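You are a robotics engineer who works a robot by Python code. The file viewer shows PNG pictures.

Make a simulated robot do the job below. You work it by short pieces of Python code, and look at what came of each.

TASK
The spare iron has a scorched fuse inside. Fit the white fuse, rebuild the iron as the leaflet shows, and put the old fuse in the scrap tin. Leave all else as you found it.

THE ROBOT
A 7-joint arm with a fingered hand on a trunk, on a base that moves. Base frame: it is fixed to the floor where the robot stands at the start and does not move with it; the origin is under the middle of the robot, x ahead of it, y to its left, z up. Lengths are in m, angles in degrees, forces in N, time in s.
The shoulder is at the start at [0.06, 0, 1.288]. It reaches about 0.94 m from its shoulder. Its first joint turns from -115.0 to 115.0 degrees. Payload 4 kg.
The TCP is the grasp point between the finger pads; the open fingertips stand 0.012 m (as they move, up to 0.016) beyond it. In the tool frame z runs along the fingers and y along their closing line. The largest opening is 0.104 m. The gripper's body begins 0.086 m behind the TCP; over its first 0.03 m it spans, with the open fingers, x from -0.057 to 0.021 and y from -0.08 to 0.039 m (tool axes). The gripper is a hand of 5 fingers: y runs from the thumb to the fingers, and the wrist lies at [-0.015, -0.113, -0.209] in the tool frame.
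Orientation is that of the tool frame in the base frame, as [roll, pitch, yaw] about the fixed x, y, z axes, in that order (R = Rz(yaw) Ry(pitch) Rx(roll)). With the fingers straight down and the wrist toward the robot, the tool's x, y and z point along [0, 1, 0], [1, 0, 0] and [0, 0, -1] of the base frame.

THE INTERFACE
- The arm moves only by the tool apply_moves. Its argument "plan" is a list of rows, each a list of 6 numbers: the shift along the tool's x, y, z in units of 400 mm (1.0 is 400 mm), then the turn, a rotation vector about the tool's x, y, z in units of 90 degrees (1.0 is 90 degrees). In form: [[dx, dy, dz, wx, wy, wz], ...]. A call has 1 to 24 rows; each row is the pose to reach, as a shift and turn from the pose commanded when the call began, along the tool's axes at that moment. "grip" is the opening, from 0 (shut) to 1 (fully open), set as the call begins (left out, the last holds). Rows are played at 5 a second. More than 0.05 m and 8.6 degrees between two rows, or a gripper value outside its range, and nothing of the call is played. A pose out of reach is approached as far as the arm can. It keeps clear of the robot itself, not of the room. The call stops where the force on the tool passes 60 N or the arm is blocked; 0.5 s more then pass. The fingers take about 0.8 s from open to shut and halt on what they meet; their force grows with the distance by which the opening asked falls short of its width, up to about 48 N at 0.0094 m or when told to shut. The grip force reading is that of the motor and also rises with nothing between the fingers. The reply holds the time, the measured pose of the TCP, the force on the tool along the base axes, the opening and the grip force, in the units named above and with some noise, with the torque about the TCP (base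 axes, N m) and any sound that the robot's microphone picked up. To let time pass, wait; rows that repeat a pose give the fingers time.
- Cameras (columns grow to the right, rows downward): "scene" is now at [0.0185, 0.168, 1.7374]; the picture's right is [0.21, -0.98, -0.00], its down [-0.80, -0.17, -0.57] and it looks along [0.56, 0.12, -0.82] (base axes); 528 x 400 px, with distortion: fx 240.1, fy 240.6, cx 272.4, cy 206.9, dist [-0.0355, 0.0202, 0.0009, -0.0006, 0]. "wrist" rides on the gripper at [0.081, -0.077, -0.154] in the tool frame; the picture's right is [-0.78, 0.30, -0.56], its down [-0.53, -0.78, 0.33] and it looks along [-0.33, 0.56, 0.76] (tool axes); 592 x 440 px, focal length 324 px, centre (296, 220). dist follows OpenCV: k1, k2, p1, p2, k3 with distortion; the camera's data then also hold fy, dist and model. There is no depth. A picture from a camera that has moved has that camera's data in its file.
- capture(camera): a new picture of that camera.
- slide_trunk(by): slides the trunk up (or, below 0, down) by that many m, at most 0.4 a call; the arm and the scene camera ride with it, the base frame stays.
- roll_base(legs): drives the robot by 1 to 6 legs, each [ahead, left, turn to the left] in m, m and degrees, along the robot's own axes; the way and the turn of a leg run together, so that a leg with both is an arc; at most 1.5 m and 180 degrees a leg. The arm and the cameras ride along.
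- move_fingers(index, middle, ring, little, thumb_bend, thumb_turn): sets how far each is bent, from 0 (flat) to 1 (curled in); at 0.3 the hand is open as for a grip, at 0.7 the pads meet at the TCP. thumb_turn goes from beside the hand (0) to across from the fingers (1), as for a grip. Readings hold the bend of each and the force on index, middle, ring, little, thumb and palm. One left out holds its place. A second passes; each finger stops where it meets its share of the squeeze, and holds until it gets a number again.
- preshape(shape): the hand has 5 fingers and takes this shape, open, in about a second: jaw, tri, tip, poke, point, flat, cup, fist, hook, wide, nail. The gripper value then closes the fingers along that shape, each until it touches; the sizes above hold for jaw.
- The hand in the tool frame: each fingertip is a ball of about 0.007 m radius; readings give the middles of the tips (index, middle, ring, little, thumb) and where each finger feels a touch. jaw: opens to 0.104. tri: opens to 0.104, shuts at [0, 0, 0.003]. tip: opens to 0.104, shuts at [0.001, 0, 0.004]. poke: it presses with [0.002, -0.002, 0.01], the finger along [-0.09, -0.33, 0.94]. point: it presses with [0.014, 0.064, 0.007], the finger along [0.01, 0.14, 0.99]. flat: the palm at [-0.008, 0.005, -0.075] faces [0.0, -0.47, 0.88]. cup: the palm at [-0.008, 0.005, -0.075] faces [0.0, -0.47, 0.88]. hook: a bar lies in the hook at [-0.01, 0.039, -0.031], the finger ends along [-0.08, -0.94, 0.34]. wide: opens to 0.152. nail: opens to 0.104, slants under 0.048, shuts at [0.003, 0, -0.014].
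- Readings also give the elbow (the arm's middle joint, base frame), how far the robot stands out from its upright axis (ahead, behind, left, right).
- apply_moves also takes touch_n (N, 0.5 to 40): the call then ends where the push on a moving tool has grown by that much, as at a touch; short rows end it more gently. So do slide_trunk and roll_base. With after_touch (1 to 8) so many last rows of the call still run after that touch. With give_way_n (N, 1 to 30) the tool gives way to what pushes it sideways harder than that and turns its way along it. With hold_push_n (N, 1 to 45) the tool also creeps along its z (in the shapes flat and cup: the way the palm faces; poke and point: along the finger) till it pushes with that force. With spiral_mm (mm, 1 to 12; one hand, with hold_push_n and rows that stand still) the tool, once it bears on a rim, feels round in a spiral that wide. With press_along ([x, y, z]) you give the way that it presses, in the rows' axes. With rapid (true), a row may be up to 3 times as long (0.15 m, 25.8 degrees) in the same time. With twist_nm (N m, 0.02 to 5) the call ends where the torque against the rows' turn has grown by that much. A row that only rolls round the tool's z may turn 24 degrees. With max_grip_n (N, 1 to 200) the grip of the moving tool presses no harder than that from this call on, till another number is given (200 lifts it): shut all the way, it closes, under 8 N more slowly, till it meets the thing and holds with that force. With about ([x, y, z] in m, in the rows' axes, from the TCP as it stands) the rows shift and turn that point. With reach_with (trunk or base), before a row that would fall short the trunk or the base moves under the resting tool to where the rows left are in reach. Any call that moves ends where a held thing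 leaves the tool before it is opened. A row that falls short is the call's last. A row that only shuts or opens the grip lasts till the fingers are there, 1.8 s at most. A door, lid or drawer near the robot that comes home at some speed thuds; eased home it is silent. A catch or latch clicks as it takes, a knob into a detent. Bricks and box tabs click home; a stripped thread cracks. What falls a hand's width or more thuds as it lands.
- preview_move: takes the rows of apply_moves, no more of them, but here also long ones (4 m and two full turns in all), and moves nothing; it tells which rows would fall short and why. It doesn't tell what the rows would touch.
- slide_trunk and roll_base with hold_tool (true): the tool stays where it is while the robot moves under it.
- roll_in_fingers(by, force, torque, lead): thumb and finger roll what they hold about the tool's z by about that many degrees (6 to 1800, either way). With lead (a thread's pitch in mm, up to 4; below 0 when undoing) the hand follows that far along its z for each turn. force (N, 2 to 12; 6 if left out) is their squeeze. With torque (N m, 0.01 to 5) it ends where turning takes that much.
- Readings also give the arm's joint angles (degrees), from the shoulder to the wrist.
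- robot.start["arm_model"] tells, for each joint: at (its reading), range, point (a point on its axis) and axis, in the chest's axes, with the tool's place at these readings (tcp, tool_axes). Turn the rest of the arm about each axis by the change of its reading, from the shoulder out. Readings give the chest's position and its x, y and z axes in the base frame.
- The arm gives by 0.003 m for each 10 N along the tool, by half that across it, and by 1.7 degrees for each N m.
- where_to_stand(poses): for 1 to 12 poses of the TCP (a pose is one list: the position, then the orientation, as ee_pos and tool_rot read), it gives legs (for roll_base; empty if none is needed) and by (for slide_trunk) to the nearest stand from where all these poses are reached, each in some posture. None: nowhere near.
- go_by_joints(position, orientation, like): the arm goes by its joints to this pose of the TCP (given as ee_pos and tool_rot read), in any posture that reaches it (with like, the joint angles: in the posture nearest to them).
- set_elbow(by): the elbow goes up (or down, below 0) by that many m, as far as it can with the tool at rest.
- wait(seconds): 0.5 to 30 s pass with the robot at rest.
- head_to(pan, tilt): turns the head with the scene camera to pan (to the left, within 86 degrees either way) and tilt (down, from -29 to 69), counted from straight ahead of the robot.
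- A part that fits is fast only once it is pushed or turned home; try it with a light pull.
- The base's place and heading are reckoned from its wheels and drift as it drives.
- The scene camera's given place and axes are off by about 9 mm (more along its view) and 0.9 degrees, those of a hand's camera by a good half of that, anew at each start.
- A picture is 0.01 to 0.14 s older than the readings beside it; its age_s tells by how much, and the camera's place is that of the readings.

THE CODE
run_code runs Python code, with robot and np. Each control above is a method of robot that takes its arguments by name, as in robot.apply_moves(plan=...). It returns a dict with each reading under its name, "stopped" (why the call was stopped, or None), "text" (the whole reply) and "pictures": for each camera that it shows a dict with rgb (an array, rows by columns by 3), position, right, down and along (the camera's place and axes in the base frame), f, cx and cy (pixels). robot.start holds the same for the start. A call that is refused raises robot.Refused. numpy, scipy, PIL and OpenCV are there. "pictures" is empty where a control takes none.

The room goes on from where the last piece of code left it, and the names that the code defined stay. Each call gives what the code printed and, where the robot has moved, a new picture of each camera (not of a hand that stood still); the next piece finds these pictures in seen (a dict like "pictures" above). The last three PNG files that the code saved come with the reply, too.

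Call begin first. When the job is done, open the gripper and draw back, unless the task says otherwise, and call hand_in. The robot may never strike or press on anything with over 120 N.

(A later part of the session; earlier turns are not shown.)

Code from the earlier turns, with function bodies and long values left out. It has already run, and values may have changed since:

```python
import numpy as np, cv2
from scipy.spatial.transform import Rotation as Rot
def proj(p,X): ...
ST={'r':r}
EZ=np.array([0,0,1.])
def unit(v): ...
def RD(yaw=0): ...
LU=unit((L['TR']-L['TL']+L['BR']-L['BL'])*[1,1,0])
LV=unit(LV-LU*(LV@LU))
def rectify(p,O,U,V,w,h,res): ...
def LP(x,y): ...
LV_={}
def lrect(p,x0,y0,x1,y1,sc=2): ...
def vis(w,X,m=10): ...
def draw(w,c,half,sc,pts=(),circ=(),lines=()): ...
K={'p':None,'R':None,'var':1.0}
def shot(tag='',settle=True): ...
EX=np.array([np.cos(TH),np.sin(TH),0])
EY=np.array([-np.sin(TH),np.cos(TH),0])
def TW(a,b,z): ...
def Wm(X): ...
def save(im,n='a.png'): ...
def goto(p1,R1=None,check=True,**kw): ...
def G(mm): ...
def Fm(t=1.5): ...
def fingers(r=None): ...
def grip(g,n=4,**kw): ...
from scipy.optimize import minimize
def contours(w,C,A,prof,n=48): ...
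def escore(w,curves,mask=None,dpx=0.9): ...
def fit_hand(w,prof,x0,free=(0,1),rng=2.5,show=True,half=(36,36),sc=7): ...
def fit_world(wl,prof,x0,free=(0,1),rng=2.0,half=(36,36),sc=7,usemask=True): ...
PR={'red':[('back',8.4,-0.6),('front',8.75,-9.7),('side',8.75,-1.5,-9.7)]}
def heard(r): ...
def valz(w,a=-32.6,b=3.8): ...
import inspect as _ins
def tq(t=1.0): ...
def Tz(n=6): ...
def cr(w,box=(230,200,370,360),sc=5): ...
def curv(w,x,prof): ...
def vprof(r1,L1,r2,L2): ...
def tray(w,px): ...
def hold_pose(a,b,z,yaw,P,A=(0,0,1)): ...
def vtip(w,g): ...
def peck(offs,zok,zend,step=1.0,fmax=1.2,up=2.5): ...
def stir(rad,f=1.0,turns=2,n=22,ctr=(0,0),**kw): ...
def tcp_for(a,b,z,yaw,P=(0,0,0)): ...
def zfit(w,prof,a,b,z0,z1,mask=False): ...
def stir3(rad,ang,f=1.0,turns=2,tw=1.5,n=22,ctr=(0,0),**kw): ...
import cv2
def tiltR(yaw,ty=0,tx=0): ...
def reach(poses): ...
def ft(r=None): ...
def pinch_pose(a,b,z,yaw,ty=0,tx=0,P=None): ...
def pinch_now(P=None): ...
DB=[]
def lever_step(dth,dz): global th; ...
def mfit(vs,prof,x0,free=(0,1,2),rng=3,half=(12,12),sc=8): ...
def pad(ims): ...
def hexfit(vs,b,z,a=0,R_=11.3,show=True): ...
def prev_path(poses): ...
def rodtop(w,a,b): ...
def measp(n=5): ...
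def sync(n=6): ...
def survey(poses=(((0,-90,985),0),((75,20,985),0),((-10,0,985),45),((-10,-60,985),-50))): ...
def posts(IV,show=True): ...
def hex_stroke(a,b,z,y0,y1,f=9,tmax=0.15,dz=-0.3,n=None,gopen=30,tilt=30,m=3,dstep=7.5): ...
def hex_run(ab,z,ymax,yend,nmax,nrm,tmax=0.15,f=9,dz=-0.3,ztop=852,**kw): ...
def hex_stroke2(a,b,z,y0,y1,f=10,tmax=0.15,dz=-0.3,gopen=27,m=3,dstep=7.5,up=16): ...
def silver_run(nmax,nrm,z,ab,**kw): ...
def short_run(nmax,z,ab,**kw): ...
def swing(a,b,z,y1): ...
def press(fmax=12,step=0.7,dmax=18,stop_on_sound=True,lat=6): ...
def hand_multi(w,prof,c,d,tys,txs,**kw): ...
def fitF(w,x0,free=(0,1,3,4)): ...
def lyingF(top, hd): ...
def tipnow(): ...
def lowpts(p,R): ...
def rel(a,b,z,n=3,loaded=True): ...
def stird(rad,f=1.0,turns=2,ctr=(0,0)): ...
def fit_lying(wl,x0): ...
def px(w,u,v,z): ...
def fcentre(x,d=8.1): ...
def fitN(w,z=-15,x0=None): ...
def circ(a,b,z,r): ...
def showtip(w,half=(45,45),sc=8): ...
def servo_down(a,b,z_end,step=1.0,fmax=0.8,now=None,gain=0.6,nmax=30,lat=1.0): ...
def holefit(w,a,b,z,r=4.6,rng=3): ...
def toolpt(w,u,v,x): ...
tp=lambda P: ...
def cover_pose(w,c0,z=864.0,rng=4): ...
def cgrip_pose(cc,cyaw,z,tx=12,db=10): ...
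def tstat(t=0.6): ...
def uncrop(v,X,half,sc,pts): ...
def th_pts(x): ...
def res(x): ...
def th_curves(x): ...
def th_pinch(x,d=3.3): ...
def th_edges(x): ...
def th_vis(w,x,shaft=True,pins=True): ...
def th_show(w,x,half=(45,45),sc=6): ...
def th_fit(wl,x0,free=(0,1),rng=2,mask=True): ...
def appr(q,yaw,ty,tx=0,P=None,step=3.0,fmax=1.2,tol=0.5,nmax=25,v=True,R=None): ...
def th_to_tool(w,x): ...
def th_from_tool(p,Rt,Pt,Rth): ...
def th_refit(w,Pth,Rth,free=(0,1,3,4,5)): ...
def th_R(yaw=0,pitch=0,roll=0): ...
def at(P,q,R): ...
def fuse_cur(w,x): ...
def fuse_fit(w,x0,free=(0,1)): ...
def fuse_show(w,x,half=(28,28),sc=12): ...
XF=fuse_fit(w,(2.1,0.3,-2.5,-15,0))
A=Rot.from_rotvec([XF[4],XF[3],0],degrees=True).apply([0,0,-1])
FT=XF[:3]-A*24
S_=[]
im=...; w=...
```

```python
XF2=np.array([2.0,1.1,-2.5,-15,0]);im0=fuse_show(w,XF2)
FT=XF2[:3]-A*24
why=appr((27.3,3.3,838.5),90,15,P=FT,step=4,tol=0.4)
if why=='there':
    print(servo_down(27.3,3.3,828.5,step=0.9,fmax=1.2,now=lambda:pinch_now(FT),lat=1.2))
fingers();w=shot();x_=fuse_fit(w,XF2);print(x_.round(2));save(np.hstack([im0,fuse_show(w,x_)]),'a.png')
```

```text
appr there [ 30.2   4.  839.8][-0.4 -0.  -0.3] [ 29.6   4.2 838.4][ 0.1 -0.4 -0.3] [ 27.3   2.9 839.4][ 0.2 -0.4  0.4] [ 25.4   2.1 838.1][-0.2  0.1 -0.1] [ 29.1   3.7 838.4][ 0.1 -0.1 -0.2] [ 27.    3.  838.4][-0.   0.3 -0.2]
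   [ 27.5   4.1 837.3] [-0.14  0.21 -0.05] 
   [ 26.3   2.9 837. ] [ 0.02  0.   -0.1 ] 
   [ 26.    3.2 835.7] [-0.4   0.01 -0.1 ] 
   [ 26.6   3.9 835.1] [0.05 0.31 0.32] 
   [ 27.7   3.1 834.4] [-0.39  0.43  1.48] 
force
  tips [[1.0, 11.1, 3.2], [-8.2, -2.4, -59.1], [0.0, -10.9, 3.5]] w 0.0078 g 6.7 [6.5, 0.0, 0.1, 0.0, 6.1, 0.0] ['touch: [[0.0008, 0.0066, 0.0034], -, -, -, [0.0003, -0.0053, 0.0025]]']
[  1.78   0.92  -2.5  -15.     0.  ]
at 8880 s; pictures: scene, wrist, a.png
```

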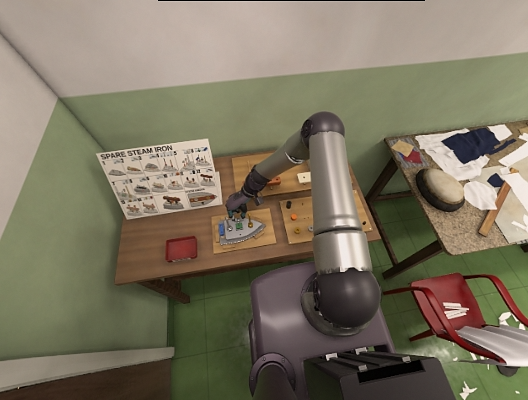

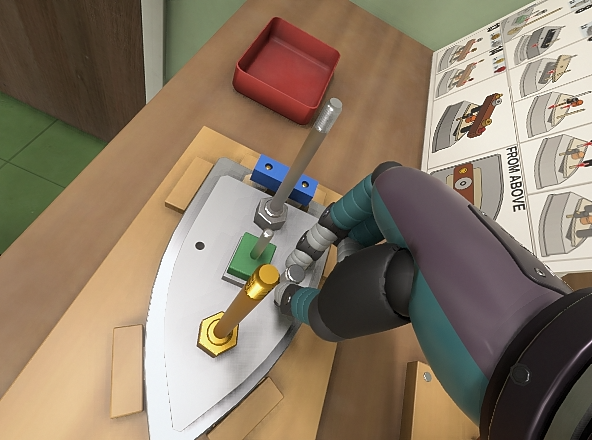

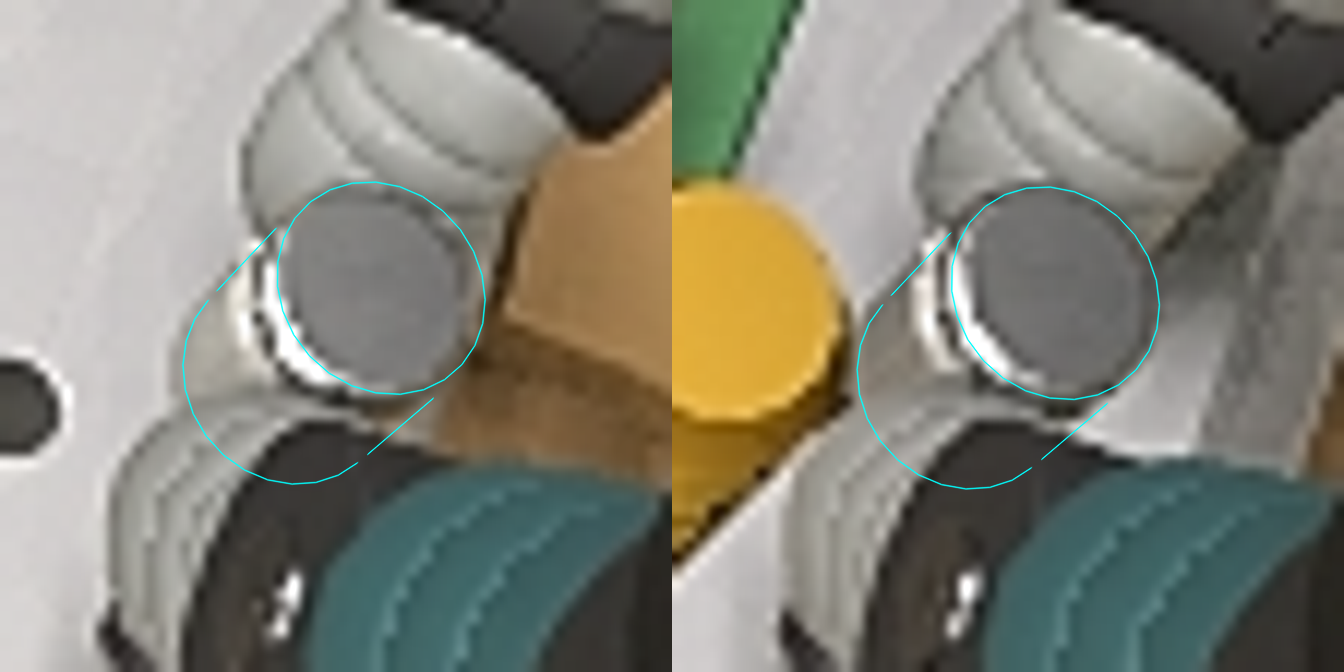

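```python
rel(-0.6,0.8,0.3);sync(3);print(pinch_now(FT),Fm(1))
def feel_down(P,z_end,step=0.6,fmax=2.0,n=14,k=0.7):
    for i in range(n):
        F=Fm(0.8);sync(2);t=pinch_now(P);h=heard(ST['r']);print('  ',t,F,h or '')
        if t[2]<z_end or F[2]>fmax or h: break
        lat=np.clip(F[:2]*k,-0.6,0.6)*(np.hypot(*F[:2])>0.35)
        r=rel(lat[0],lat[1],-step*(F[2]<1.0))
        if heard(r): print(heard(r));break
feel_down(FT,828.5);fingers()
w=shot();x_=fuse_fit(w,XF2);print(x_.round(2));save(fuse_show(w,x_),'a.png')
```

```text
[ 27.8   5.1 834.2] [0.2  0.36 0.97]
   [ 27.6   5.2 834.1] [-0.13 -0.01  0.93] 
   [ 27.5   4.6 833.4] [-0.24  0.86  1.53] 
   [ 27.5   4.6 833.4] [-0.22  0.78  1.28] 
   [ 28.4   5.8 834.2] [-0.04  0.12  0.03] 
   [ 28.    5.5 833.7] [-0.01  0.06  1.62] 
   [ 27.5   5.3 834. ] [0.39 0.26 2.02] 
  tips [[1.0, 11.1, 3.2], [-8.2, -2.4, -59.1], [0.1, -11.6, 2.4]] w 0.0069 g 7.1 [6.4, 0.0, 0.1, 0.1, 6.6, 0.0] ['touch: [[0.0006, 0.0063, 0.0038], -, -, -, [0.0001, -0.0065, 0.003]]']
[  2.41  -0.16  -2.5  -15.     0.  ]
at 8898 s; pictures: scene, wrist, a.png
```

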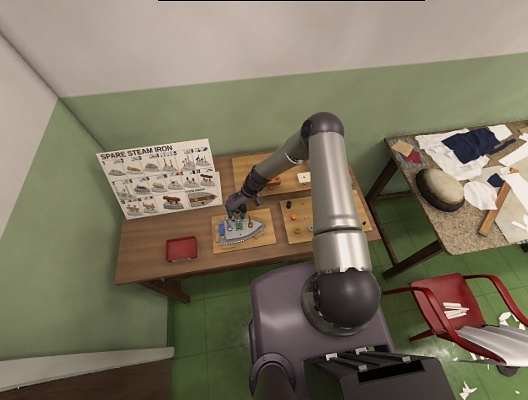

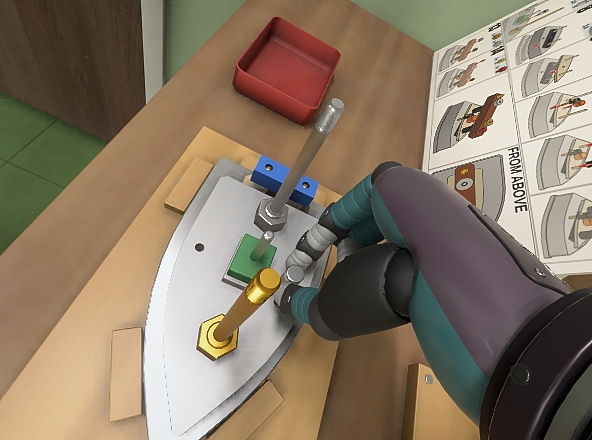

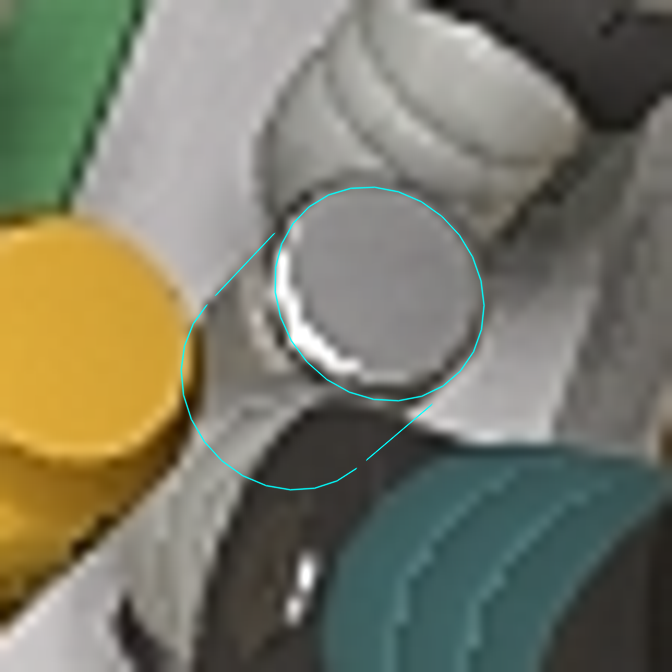

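```python
rel(0,0,5);sync(3);print(pinch_now(FT),Fm(0.5))
def touch_at(a,b,P,z0=837.5,z1=830,fmax=0.9,yaw=90,ty=15,R=None):
    R=tiltR(yaw,ty) if R is None else R
    t=pinch_now(P)
    if t[2]<z0-0.5: rel(0,0,z0-t[2]);sync(2)
    for i in range(3):
        t=pinch_now(P)
        if np.hypot(t[0]-a,t[1]-b)<0.5: break
        rel((a-t[0])*(1 if i==0 else .7),(b-t[1])*(1 if i==0 else .7),z0-t[2]);sync(3)
    for i in range(20):
        rel(0,0,-0.7);F=Fm(0.6)
        sync(2);t=pinch_now(P)
        if F[2]>fmax or t[2]<z1: break
    sync(5);print('touch',pinch_now(P),F,heard(ST['r']) or '');return pinch_now(P),F
touch_at(34,4,FT);w=shot();x_=fuse_fit(w,XF2);print(x_.round(2));fingers()
rel(0,0,4);sync(3);w2=shot();x2=fuse_fit(w2,XF2);print(x2.round(2))
save(np.hstack([fuse_show(w,x_,(36,36),9),fuse_show(w2,x2,(36,36),9)]),'a.png')
```

```text
[ 27.1   4.4 837.8] [ 0.37 -0.19 -0.24]
touch [ 35.3   4.6 836.3] [-0.47  0.37  1.66] 
[  1.39   2.04  -2.5  -15.     0.  ]
  tips [[1.1, 11.6, 3.5], [-8.2, -2.4, -59.1], [0.6, -10.6, 2.1]] w 0.0077 g 7.0 [6.3, 0.1, 0.0, 0.1, 6.1, 0.1] ['touch: [[0.0006, 0.0069, 0.004], -, -, -, [0.0002, -0.0044, 0.0027]]']
[  3.22   1.23  -2.5  -15.     0.  ]
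at 8922 s; pictures: scene, wrist, a.png
```

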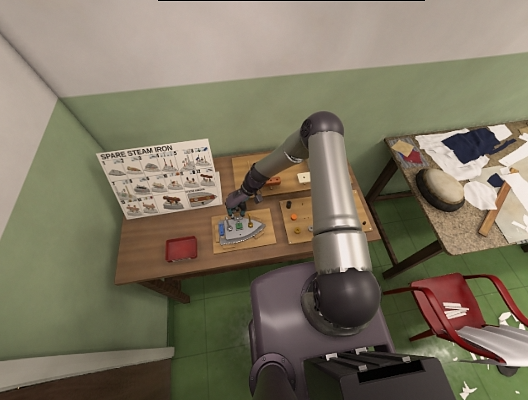

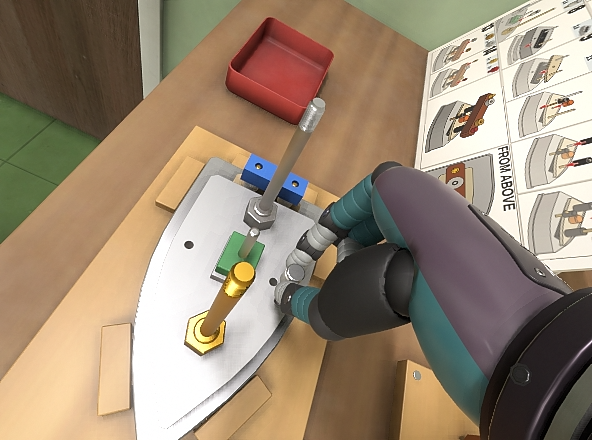

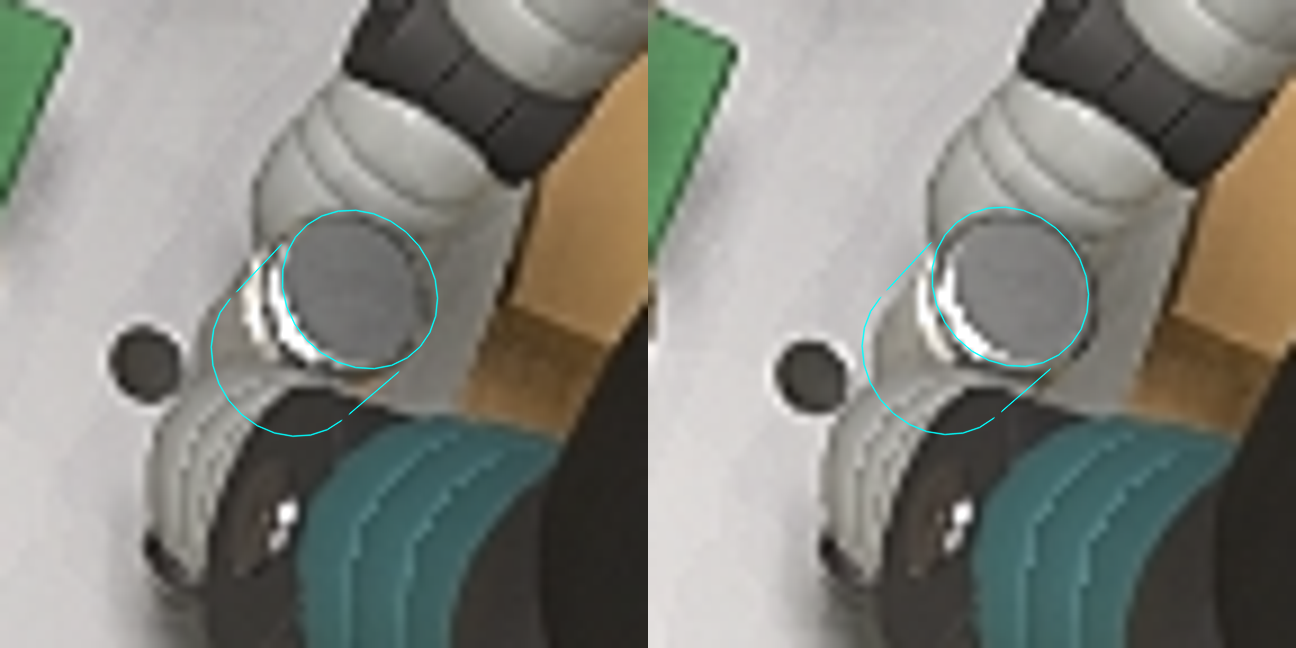

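```python
Af=unit(np.array([np.sin(np.radians(15)),np.sin(np.radians(6)),-0.96]));FT=np.array([2.2,1.1,-2.5])-24*Af;print(FT)
def R_axis(yaw,A):
    A=-unit(np.array(A,float));ax=np.cross(A,[0,0,1.]);s=np.linalg.norm(ax)
    return RD(yaw)@Rot.from_rotvec(ax/s*np.arcsin(s)).as_matrix()
Rf=R_axis(90,Af);print((Rf@Af).round(3))
goto(*at(FT,(31,3.3,840),Rf),v=False,step=0.003,touch_n=2);sync(4)
w=shot();y,im=fit_world(w,[('full',2.7,0)],(27.5,3.5,836.2),half=(40,40),sc=8);print(y);save(im,'a.png')
why=appr((27.3,3.3,838),0,0,P=FT,R=Rf,step=3,tol=0.4)
feel_down(FT,828.5,step=0.8,n=16);fingers()
w=shot();save(fuse_show(w,fuse_fit(w,[2.2,1.1,-2.5,-15,6]),(36,36),9),'b.png')
```

```text
[-4.0132 -1.4093 20.5456]
[ 0. -0.  1.]
[ 26.59   3.   836.2 ]
  appr there [ 29.9   2.8 839. ][-0.  -0.2  0.3] [ 26.7   4.3 838.1][ 0.3 -0.2 -0. ] [ 27.    2.5 837.9][-0.  -0.2  0.3] [ 27.6   3.5 837.6][-0.  -0.3  0.1]
   [ 27.6   3.6 837.7] [-0.14  0.09  0.12] 
   [ 27.2   4.3 837.7] [-0.12 -0.01 -0.16] 
   [ 27.2   4.3 837.7] [ 0.11  0.18 -0.2 ] 
   [ 27.1   3.6 835.4] [-0.16 -0.06 -0.23] 
   [ 27.9   3.1 834.5] [ 0.21 -0.34  0.23] 
   [ 27.7   2.9 833.9] [ 0.02 -0.43  0.36] 
   [ 27.6   3.2 833.4] [ 0.25 -0.02  1.18] 
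   [ 27.6   3.2 833.4] [-0.05  0.21  1.07] 
   [ 27.6   3.2 833.4] [-0.1  -0.11  1.13] 
   [ 27.6   3.1 833.3] [ 0.53 -0.16  0.6 ] 
   [ 26.9   2.6 833.7] [ 0.43 -0.63  1.66] 
   [ 28.    3.1 833. ] [-0.09 -0.24  2.31] 
  tips [[0.7, 11.4, 4.4], [-8.2, -2.4, -59.1], [1.5, -10.4, 2.6]] w 0.0093 g 7.2 [6.1, 0.0, 0.1, 0.1, 5.9, 0.0] ['touch: [[0.0001, 0.0061, 0.0044], -, -, -, [-0.0001, -0.0041, 0.0021]]']
at 8968 s; pictures: scene, wrist, a.png, b.png
```

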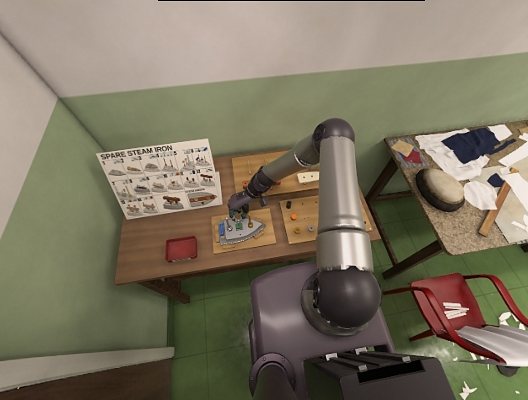

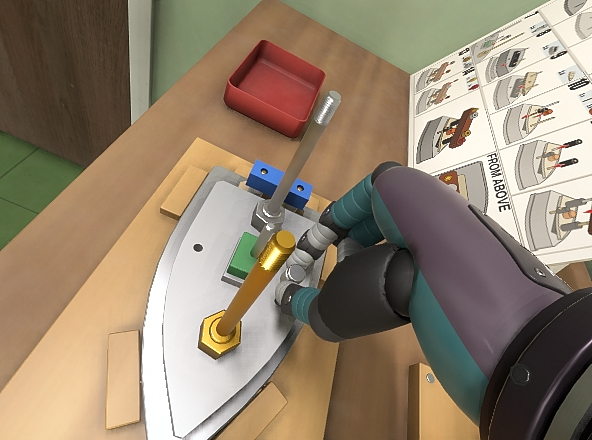

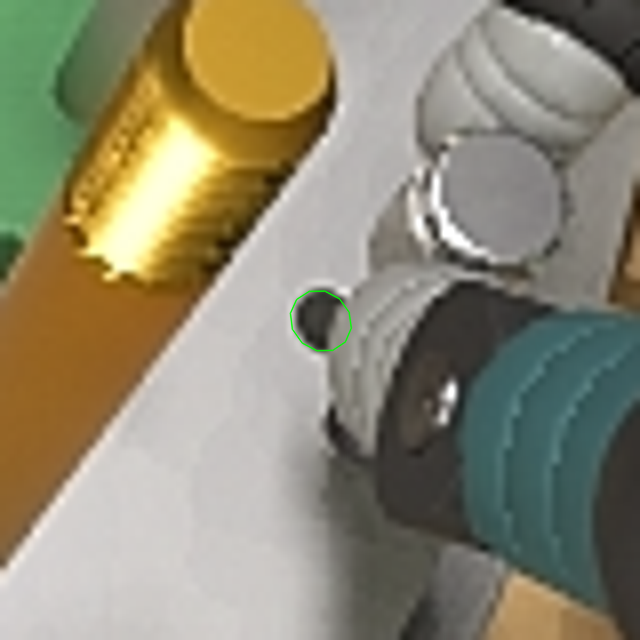

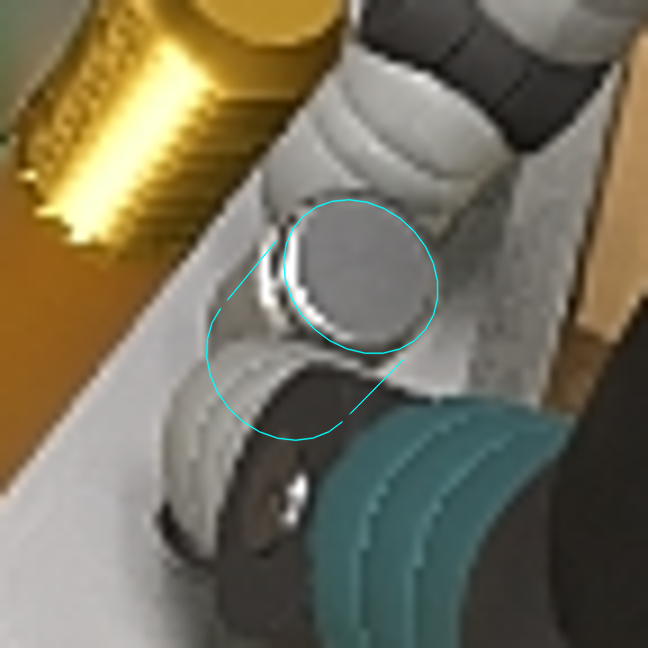

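```python
print(Fm(1.5),Tz())
rel(0,0,6);sync(2)
goto(K['p']+(EX*25+EZ*15)/1000,None,v=False,step=0.008,touch_n=3)
goto(*pinch_pose(100,-40,900,60,10),v=False,step=0.015,touch_n=3);print(ST['r']['stopped'])
goto(TW(104.5,-77.5,900),RD(0),v=False,touch_n=3);print(ST['r']['stopped'])
goto(TW(104.5,-77.5,848),RD(0),v=False,step=0.01,touch_n=3);print(ST['r']['stopped']);sync(4);fingers()
def stack(n=5):
    ws=[shot() for i in range(n)];w=dict(ws[-1]);w.pop('flt',None);w['rgb']=np.mean([v['rgb'].astype(float) for v in ws],0).round().astype(np.uint8);return w
w=stack();print(Wm(np.array(w['position'])))
def zoomtop(w,a,b,z,h=7,res=0.04,gain=1.0):
    im=rectify(w,TW(a+h,b+h,z),-EY,-EX,2*h/1000,2*h/1000,res/1000).astype(float)
    return (255*(im/255)**(1/gain)).astype(np.uint8)
save(np.hstack([zoomtop(w,27.5,3.5,836.2,gain=1.6),zoomtop(w,-32,3.5,836.2,gain=1.6)]),'a.png')
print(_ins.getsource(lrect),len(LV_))
```

```text
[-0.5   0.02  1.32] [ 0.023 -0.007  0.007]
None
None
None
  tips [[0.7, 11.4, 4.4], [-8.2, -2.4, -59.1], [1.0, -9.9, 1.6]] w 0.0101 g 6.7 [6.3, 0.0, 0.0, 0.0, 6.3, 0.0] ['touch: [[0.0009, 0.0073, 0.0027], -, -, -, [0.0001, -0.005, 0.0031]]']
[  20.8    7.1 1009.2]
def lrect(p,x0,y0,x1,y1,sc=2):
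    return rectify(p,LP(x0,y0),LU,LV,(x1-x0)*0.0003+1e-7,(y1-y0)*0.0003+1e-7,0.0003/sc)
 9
at 8990 s; pictures: scene, wrist, a.png
```

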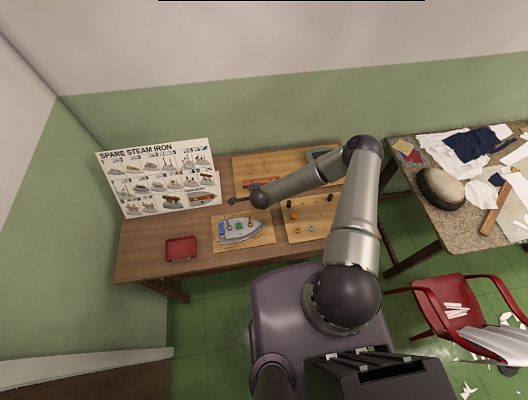

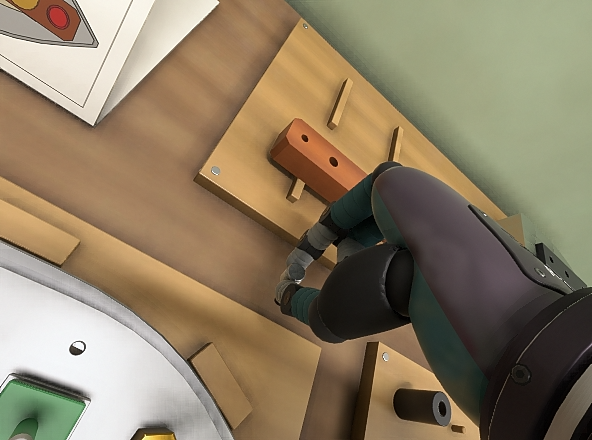

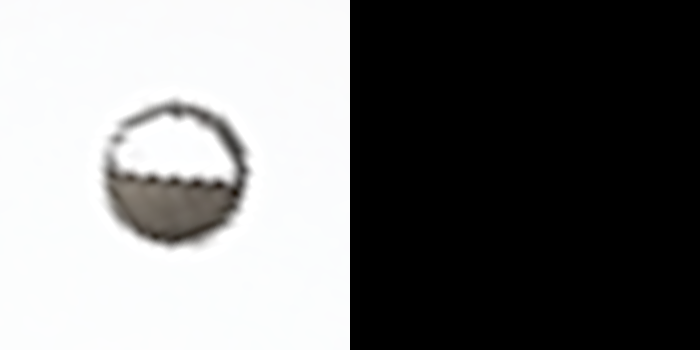

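```python
WTOP=w
print([ (i,v.get('tag')) for i,v in enumerate(LV_)])
save(np.vstack([np.hstack([cv2.resize(LV_[i+j]['rgb'],(444,330)) for j in range(3)]) for i in(0,3,6)]),'a.png')
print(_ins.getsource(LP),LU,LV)
```

```text
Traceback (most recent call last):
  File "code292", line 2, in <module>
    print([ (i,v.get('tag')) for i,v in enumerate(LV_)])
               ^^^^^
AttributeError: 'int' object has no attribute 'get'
at 8990 s; pictures: none, as the robot has not moved
```

```python
ks=list(LV_.keys());print(ks)
save(np.vstack([np.hstack([cv2.resize(LV_[ks[i+j]]['rgb'],(444,330)) for j in range(3)]) for i in(0,3,6)]),'a.png')
```

```text
[3, 2, 1, 0, 4, 5, 6, 9, 8]
at 8990 s; pictures: a.png
```

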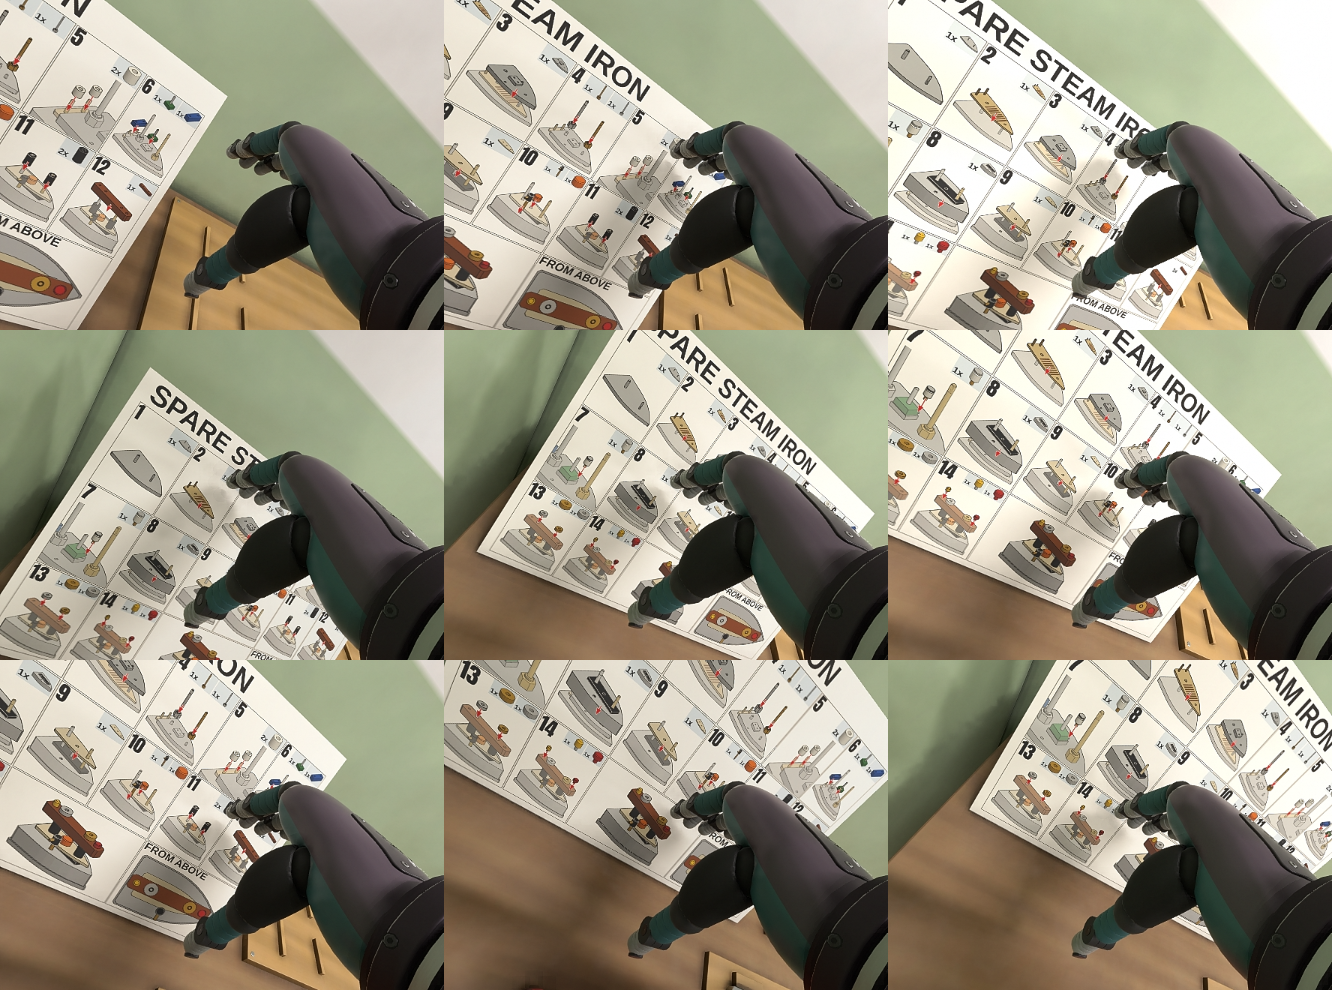

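```python
im=np.hstack([cr(LV_[1],(90,90,290,290),4),cr(LV_[6],(0,40,140,240),4)])
save(im,'a.png')
# earlier pictures that looked nearly straight down into the socket
c_=[]
for i,d in enumerate(DB):
    P=Wm(np.array(d['position']));v_=np.array([27,3.5,836])-P;ang=np.degrees(np.arctan2(np.hypot(*v_[:2]),-v_[2]))
    if vis(d,TW(27,3.5,836),10) and ang<22: c_.append((i,d['r']['t'],round(ang),P.round(0).tolist()))
print(c_)
```

```text
[(9, 5736.7, 20, [-84.0, -6.0, 1148.0]), (10, 5738.6, 6, [-4.0, 14.0, 1147.0]), (11, 5740.4, 19, [-8.0, 105.0, 1147.0]), (13, 5747.0, 11, [2.0, 58.0, 1147.0]), (16, 5773.3, 22, [-79.0, -73.0, 1161.0]), (33, 6079.9, 19, [-82.0, -4.0, 1148.0]), (34, 6084.6, 19, [-8.0, 103.0, 1145.0]), (36, 6094.8, 11, [1.0, 57.0, 1146.0]), (42, 6260.5, 20, [-84.0, -6.0, 1147.0]), (43, 6264.8, 11, [2.0, 60.0, 1147.0]), (46, 6314.4, 21, [81.0, 58.0, 1036.0]), (47, 6335.0, 22, [81.0, 61.0, 1035.0]), (48, 6356.5, 22, [83.0, 59.0, 1034.0]), (49, 6378.6, 22, [83.0, 60.0, 1034.0]), (50, 6398.9, 22, [83.0, 59.0, 1033.0]), (60, 7090.5, 19, [-84.0, -3.0, 1149.0]), (61, 7094.4, 19, [-7.0, 107.0, 1148.0]), (63, 7103.9, 11, [3.0, 57.0, 1147.0]), (68, 7216.9, 19, [-83.0, -4.0, 1148.0]), (69, 7220.9, 17, [-21.0, 84.0, 1148.0]), (74, 7282.4, 22, [-17.0, -77.0, 1064.0]), (75, 7287.6, 15, [-16.0, -77.0, 1171.0]), (94, 7501.6, 7, [-8.0, -4.0, 1138.0]), (95, 7505.6, 8, [63.0, 20.0, 1136.0]), (177, 8598.0, 19, [-81.0, -6.0, 1147.0]), (178, 8602.0, 19, [-8.0, 106.0, 1146.0]), (189, 8753.9, 15, [5.0, -79.0, 1163.0]), (190, 8760.4, 17, [18.0, -71.0, 1082.0]), (208, 8987.6, 2, [21.0, 7.0, 1009.0]), (209, 8988.1, 2, [21.0, 7.0, 1009.0]), (210, 8988.6, 2, [21.0, 7.0, 1009.0]), (211, 8989.1, 2, [21.0, 7.0, 1009.0]), (212, 8989.6, 2, [21.0, 7.0, 1009.0])]
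at 8990 s; pictures: a.png
```

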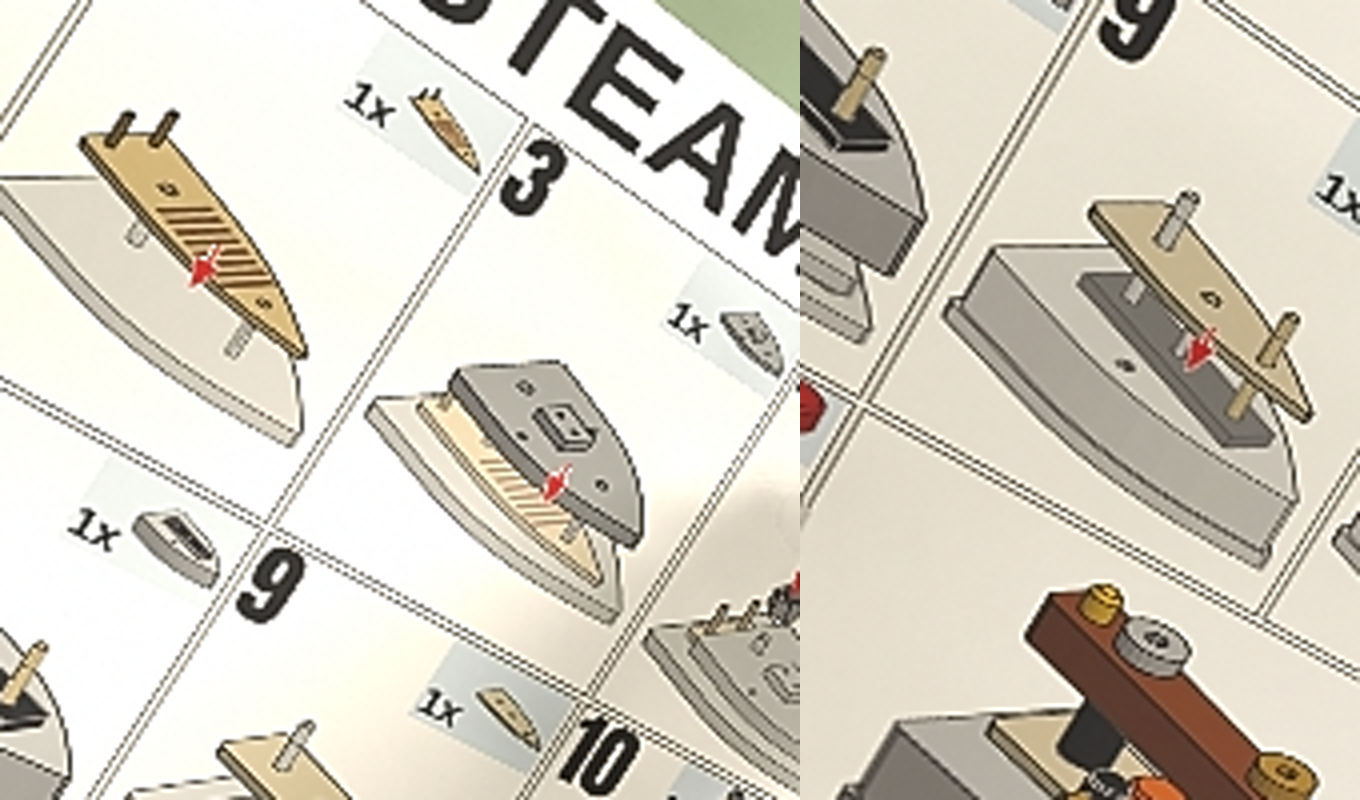

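```python
goto(TW(104.5,-77.5,900),RD(0),v=False,step=0.02)
goto(*pinch_pose(100,-40,900,60,10),v=False,touch_n=3)
goto(*at(FT,(50,3.3,860),Rf),v=False,step=0.015,touch_n=3);print(ST['r']['stopped'])
goto(*at(FT,(36,3.3,841),Rf),v=False,step=0.006,touch_n=2);sync(5);fingers()
w=shot();y,im=fit_world(w,[('full',2.7,0)],(27.5,3.5,836.2),half=(40,40),sc=8);print(y)
x_=fuse_fit(w,[2.2,1.1,-2.5,-15,6]);print(x_.round(2));save(np.hstack([im,fuse_show(w,x_,(40,40),8)]),'a.png')
why=appr((27.4,3.4,838),0,0,P=FT,R=Rf,step=4,tol=0.4)
feel_down(FT,828.5,step=0.9,n=10,fmax=1.0);fingers()
```

```text
None
  tips [[0.7, 11.4, 4.4], [-8.2, -2.4, -59.1], [1.2, -11.1, 3.4]] w 0.0093 g 7.3 [6.0, 0.0, 0.0, 0.1, 6.0, 0.1] ['touch: [[0.002, 0.0066, 0.0043], -, -, -, [0.001, -0.0046, 0.0034]]']
[ 27.12   2.97 836.2 ]
[  3.71   0.53  -2.5  -15.     6.  ]
  appr there [ 29.1   2.7 839.2][ 0.   0.2 -0.6] [ 26.7   5.2 837. ][ 0.1 -0.  -0.2] [ 28.8   2.1 838.6][ 0.3  0.4 -0.1] [ 26.8   3.6 837. ][-0.2 -0.1 -0. ] [ 26.8   4.2 838.3][-0.2  0.2 -0.2] [ 27.6   2.7 838.2][-0.  -0.2 -0.1]
   [ 27.6   2.7 838.2] [0.27 0.19 0.14] 
   [ 28.2   2.8 837.3] [-0.08 -0.27  0.02] 
   [ 27.6   2.2 835.7] [ 0.19 -0.06  0.07] 
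   [ 27.    2.9 836.1] [ 0.07  0.31 -0.26] 
   [ 28.    2.2 834.8] [-0.45  0.33  0.38] 
   [ 28.1   2.6 834. ] [-0.16  0.    1.34] 
  tips [[1.1, 11.2, 2.7], [-8.2, -2.4, -59.1], [0.3, -10.7, 2.0]] w 0.0107 g 7.4 [6.5, 0.1, 0.1, 0.0, 6.2, 0.0] ['touch: [[0.0007, 0.0063, 0.0028], -, -, -, [-0.0003, -0.0046, 0.002]]']
at 9036 s; pictures: scene, wrist, a.png
```

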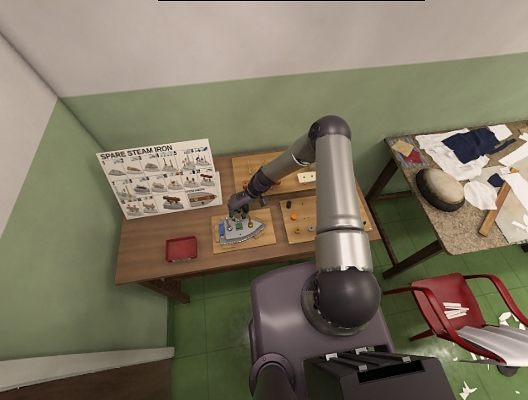

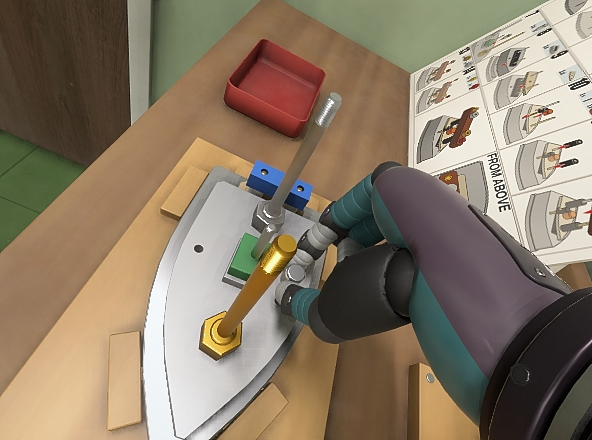

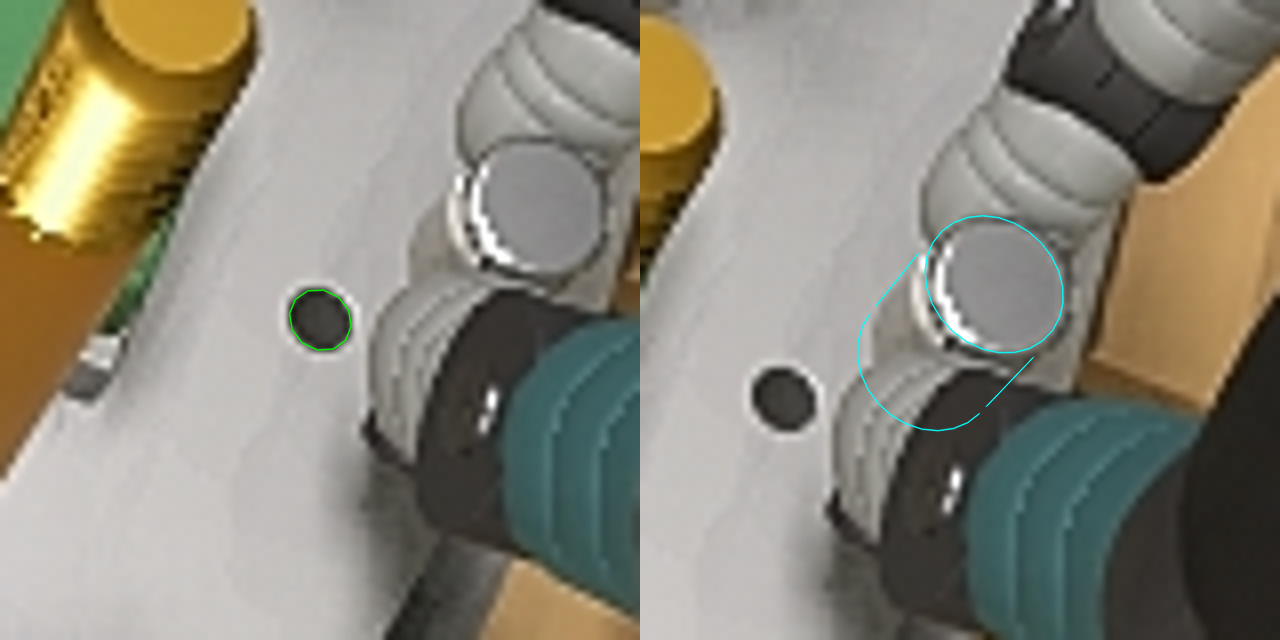

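```python
grip(G(0),n=4,max_grip_n=11);fingers()
d=[float(x) for x in K['R'].T@(-EZ)]
r=stir(0.8,4.0,2,ctr=(-0.5,0.5),press_along=d);sync(4);print(pinch_now(FT),Fm(0.8),Tz());fingers()
w=shot();x_=fuse_fit(w,[2.2,1.1,-2.5,-15,6]);print(x_.round(2));save(fuse_show(w,x_,(36,36),9),'a.png')
```

```text
tips [[0.8, 11.1, 4.2], [-8.2, -2.4, -59.1], [-0.2, -10.6, 3.2]] w 0.0085 g 10.7 [9.7, 0.1, 0.1, 0.0, 9.8, 0.0] ['touch: [[0.0004, 0.0073, 0.0044], -, -, -, [0.0003, -0.005, 0.0031]]']
  stir None [ 28.9   2.4 852.9] [0.4, -0.8, 4.2] []
[ 27.6   3.4 832. ] [ 0.38 -1.39  2.63] [-0.018  0.013  0.005]
  tips [[0.8, 11.1, 4.2], [-8.2, -2.4, -59.1], [-0.2, -10.6, 3.2]] w 0.0091 g 11.6 [9.4, 0.0, 0.0, 0.1, 10.6, 0.0] ['touch: [[0.0013, 0.0073, 0.0025], -, -, -, [0.0003, -0.0045, 0.0024]]']
[  2.89   1.52  -2.5  -15.     6.  ]
at 9048 s; pictures: scene, wrist, a.png
```

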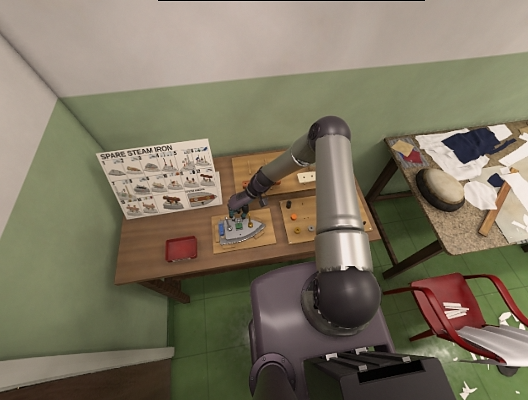

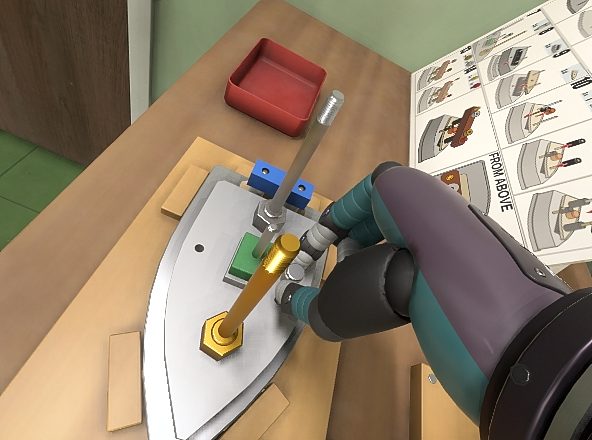

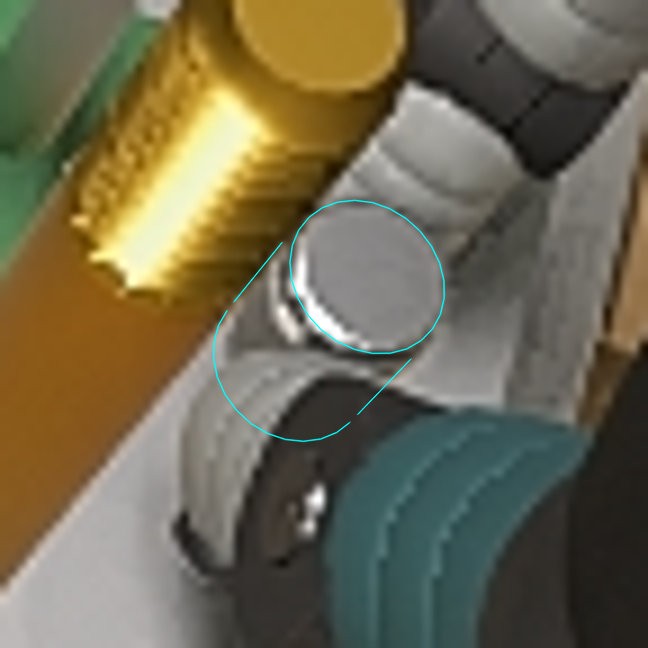

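```python
for k in range(3):
    F=Fm(1.0);c_=np.clip(F[:2]*0.6,-0.9,0.9)
    d=[float(x) for x in K['R'].T@(-EZ)]
    r=stir(0.7,4.0,2,ctr=tuple(c_),press_along=d);sync(4);print(pinch_now(FT),Fm(0.8),Tz());fingers()
    w=shot();x_=fuse_fit(w,[2.6,1.3,-2.5,-15,6]);print(x_.round(2))
    if heard(r) or pinch_now(FT)[2]<828.6 or abs(ST['r']['touch'][0][0])>0.0025: break
save(fuse_show(w,x_,(36,36),9),'a.png')
```

```text
stir None [ 28.7   1.3 851.5] [-1.1, 0.9, 4.0] []
[ 27.3   2.2 830.5] [ 0.23 -0.19  4.53] [0.005 0.008 0.003]
  tips [[0.4, 11.0, 4.0], [-8.2, -2.4, -59.1], [-0.2, -11.0, 3.1]] w 0.0083 g 11.4 [10.4, 0.1, 0.0, 0.0, 10.3, 0.0] ['touch: [[0.0015, 0.0058, 0.0042], -, -, -, [0.0007, -0.0056, 0.0031]]']
[  2.41   0.99  -2.5  -15.     6.  ]
  stir None [ 29.2   2.2 851.6] [1.0, -1.0, 3.8] []
[ 27.8   3.  830.6] [ 0.19 -0.32  4.3 ] [ 0.01  -0.002 -0.013]
  tips [[0.4, 11.0, 4.0], [-8.2, -2.4, -59.1], [0.1, -9.8, 2.6]] w 0.0083 g 11.1 [10.8, 0.0, 0.0, 0.1, 10.5, 0.0] ['touch: [[0.0009, 0.0068, 0.004], -, -, -, [-0.0003, -0.0048, 0.0029]]']
[  3.04   1.54  -2.5  -15.     6.  ]
  stir None [ 29.4   2.2 851.3] [0.0, 0.3, 3.2] []
[ 27.8   3.  830.3] [ 0.05 -0.24  4.22] [0.01  0.013 0.01 ]
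  tips [[0.4, 11.0, 4.0], [-8.2, -2.4, -59.1], [1.4, -9.4, 2.6]] w 0.0083 g 11.1 [10.6, 0.0, 0.1, 0.1, 10.3, 0.0] ['touch: [[0.0013, 0.0068, 0.0042], -, -, -, [0.0008, -0.0041, 0.0035]]']
[  2.88   1.59  -2.5  -15.     6.  ]
at 9086 s; pictures: scene, wrist, a.png
```

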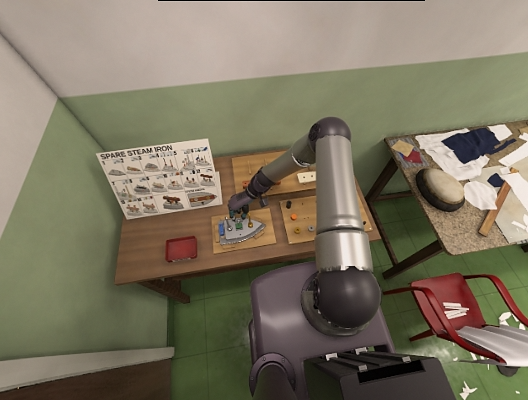

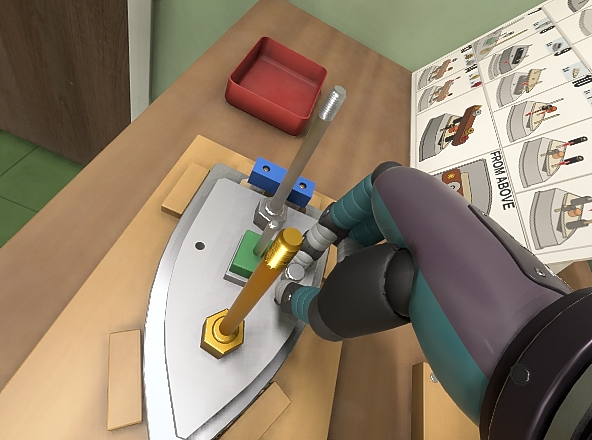

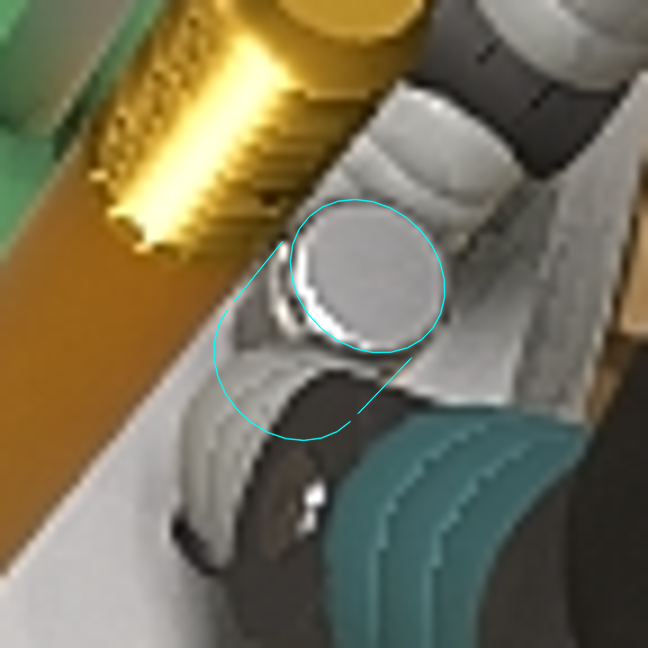

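```python
grip(G(0),n=3,max_grip_n=14);fingers()
F,snd=press(fmax=8.5,step=0.6,dmax=6,lat=3);sync(4);print(pinch_now(FT));fingers()
w=shot();x_=fuse_fit(w,[2.6,1.3,-2.5,-15,6]);print(x_.round(2));save(fuse_show(w,x_,(36,36),9),'a.png')
```

```text
tips [[1.0, 10.2, 2.9], [-8.2, -2.4, -59.1], [0.9, -10.9, 1.9]] w 0.0089 g 13.9 [14.0, 0.0, 0.1, 0.1, 13.4, 0.0] ['touch: [[0.0014, 0.0057, 0.0033], -, -, -, [-0.0004, -0.0055, 0.0038]]']
  press 850.6:(0.1,0.4,3.7) 850.0:(0.6,0.5,5.0) 849.4:(0.3,-0.5,6.9) 848.8:(-0.1,-0.7,10.0)
[ 27.4   2.5 828.9]
  tips [[1.0, 10.2, 2.9], [-8.2, -2.4, -59.1], [0.9, -10.9, 1.9]] w 0.0089 g 14.1 [14.4, 0.0, 0.1, 0.0, 18.5, 0.1] ['touch: [[0.0016, 0.0056, 0.003], -, -, -, [-0.0013, -0.0075, 0.0041]]']
[  2.03   1.63  -2.5  -15.     6.  ]
at 9094 s; pictures: scene, wrist, a.png
```

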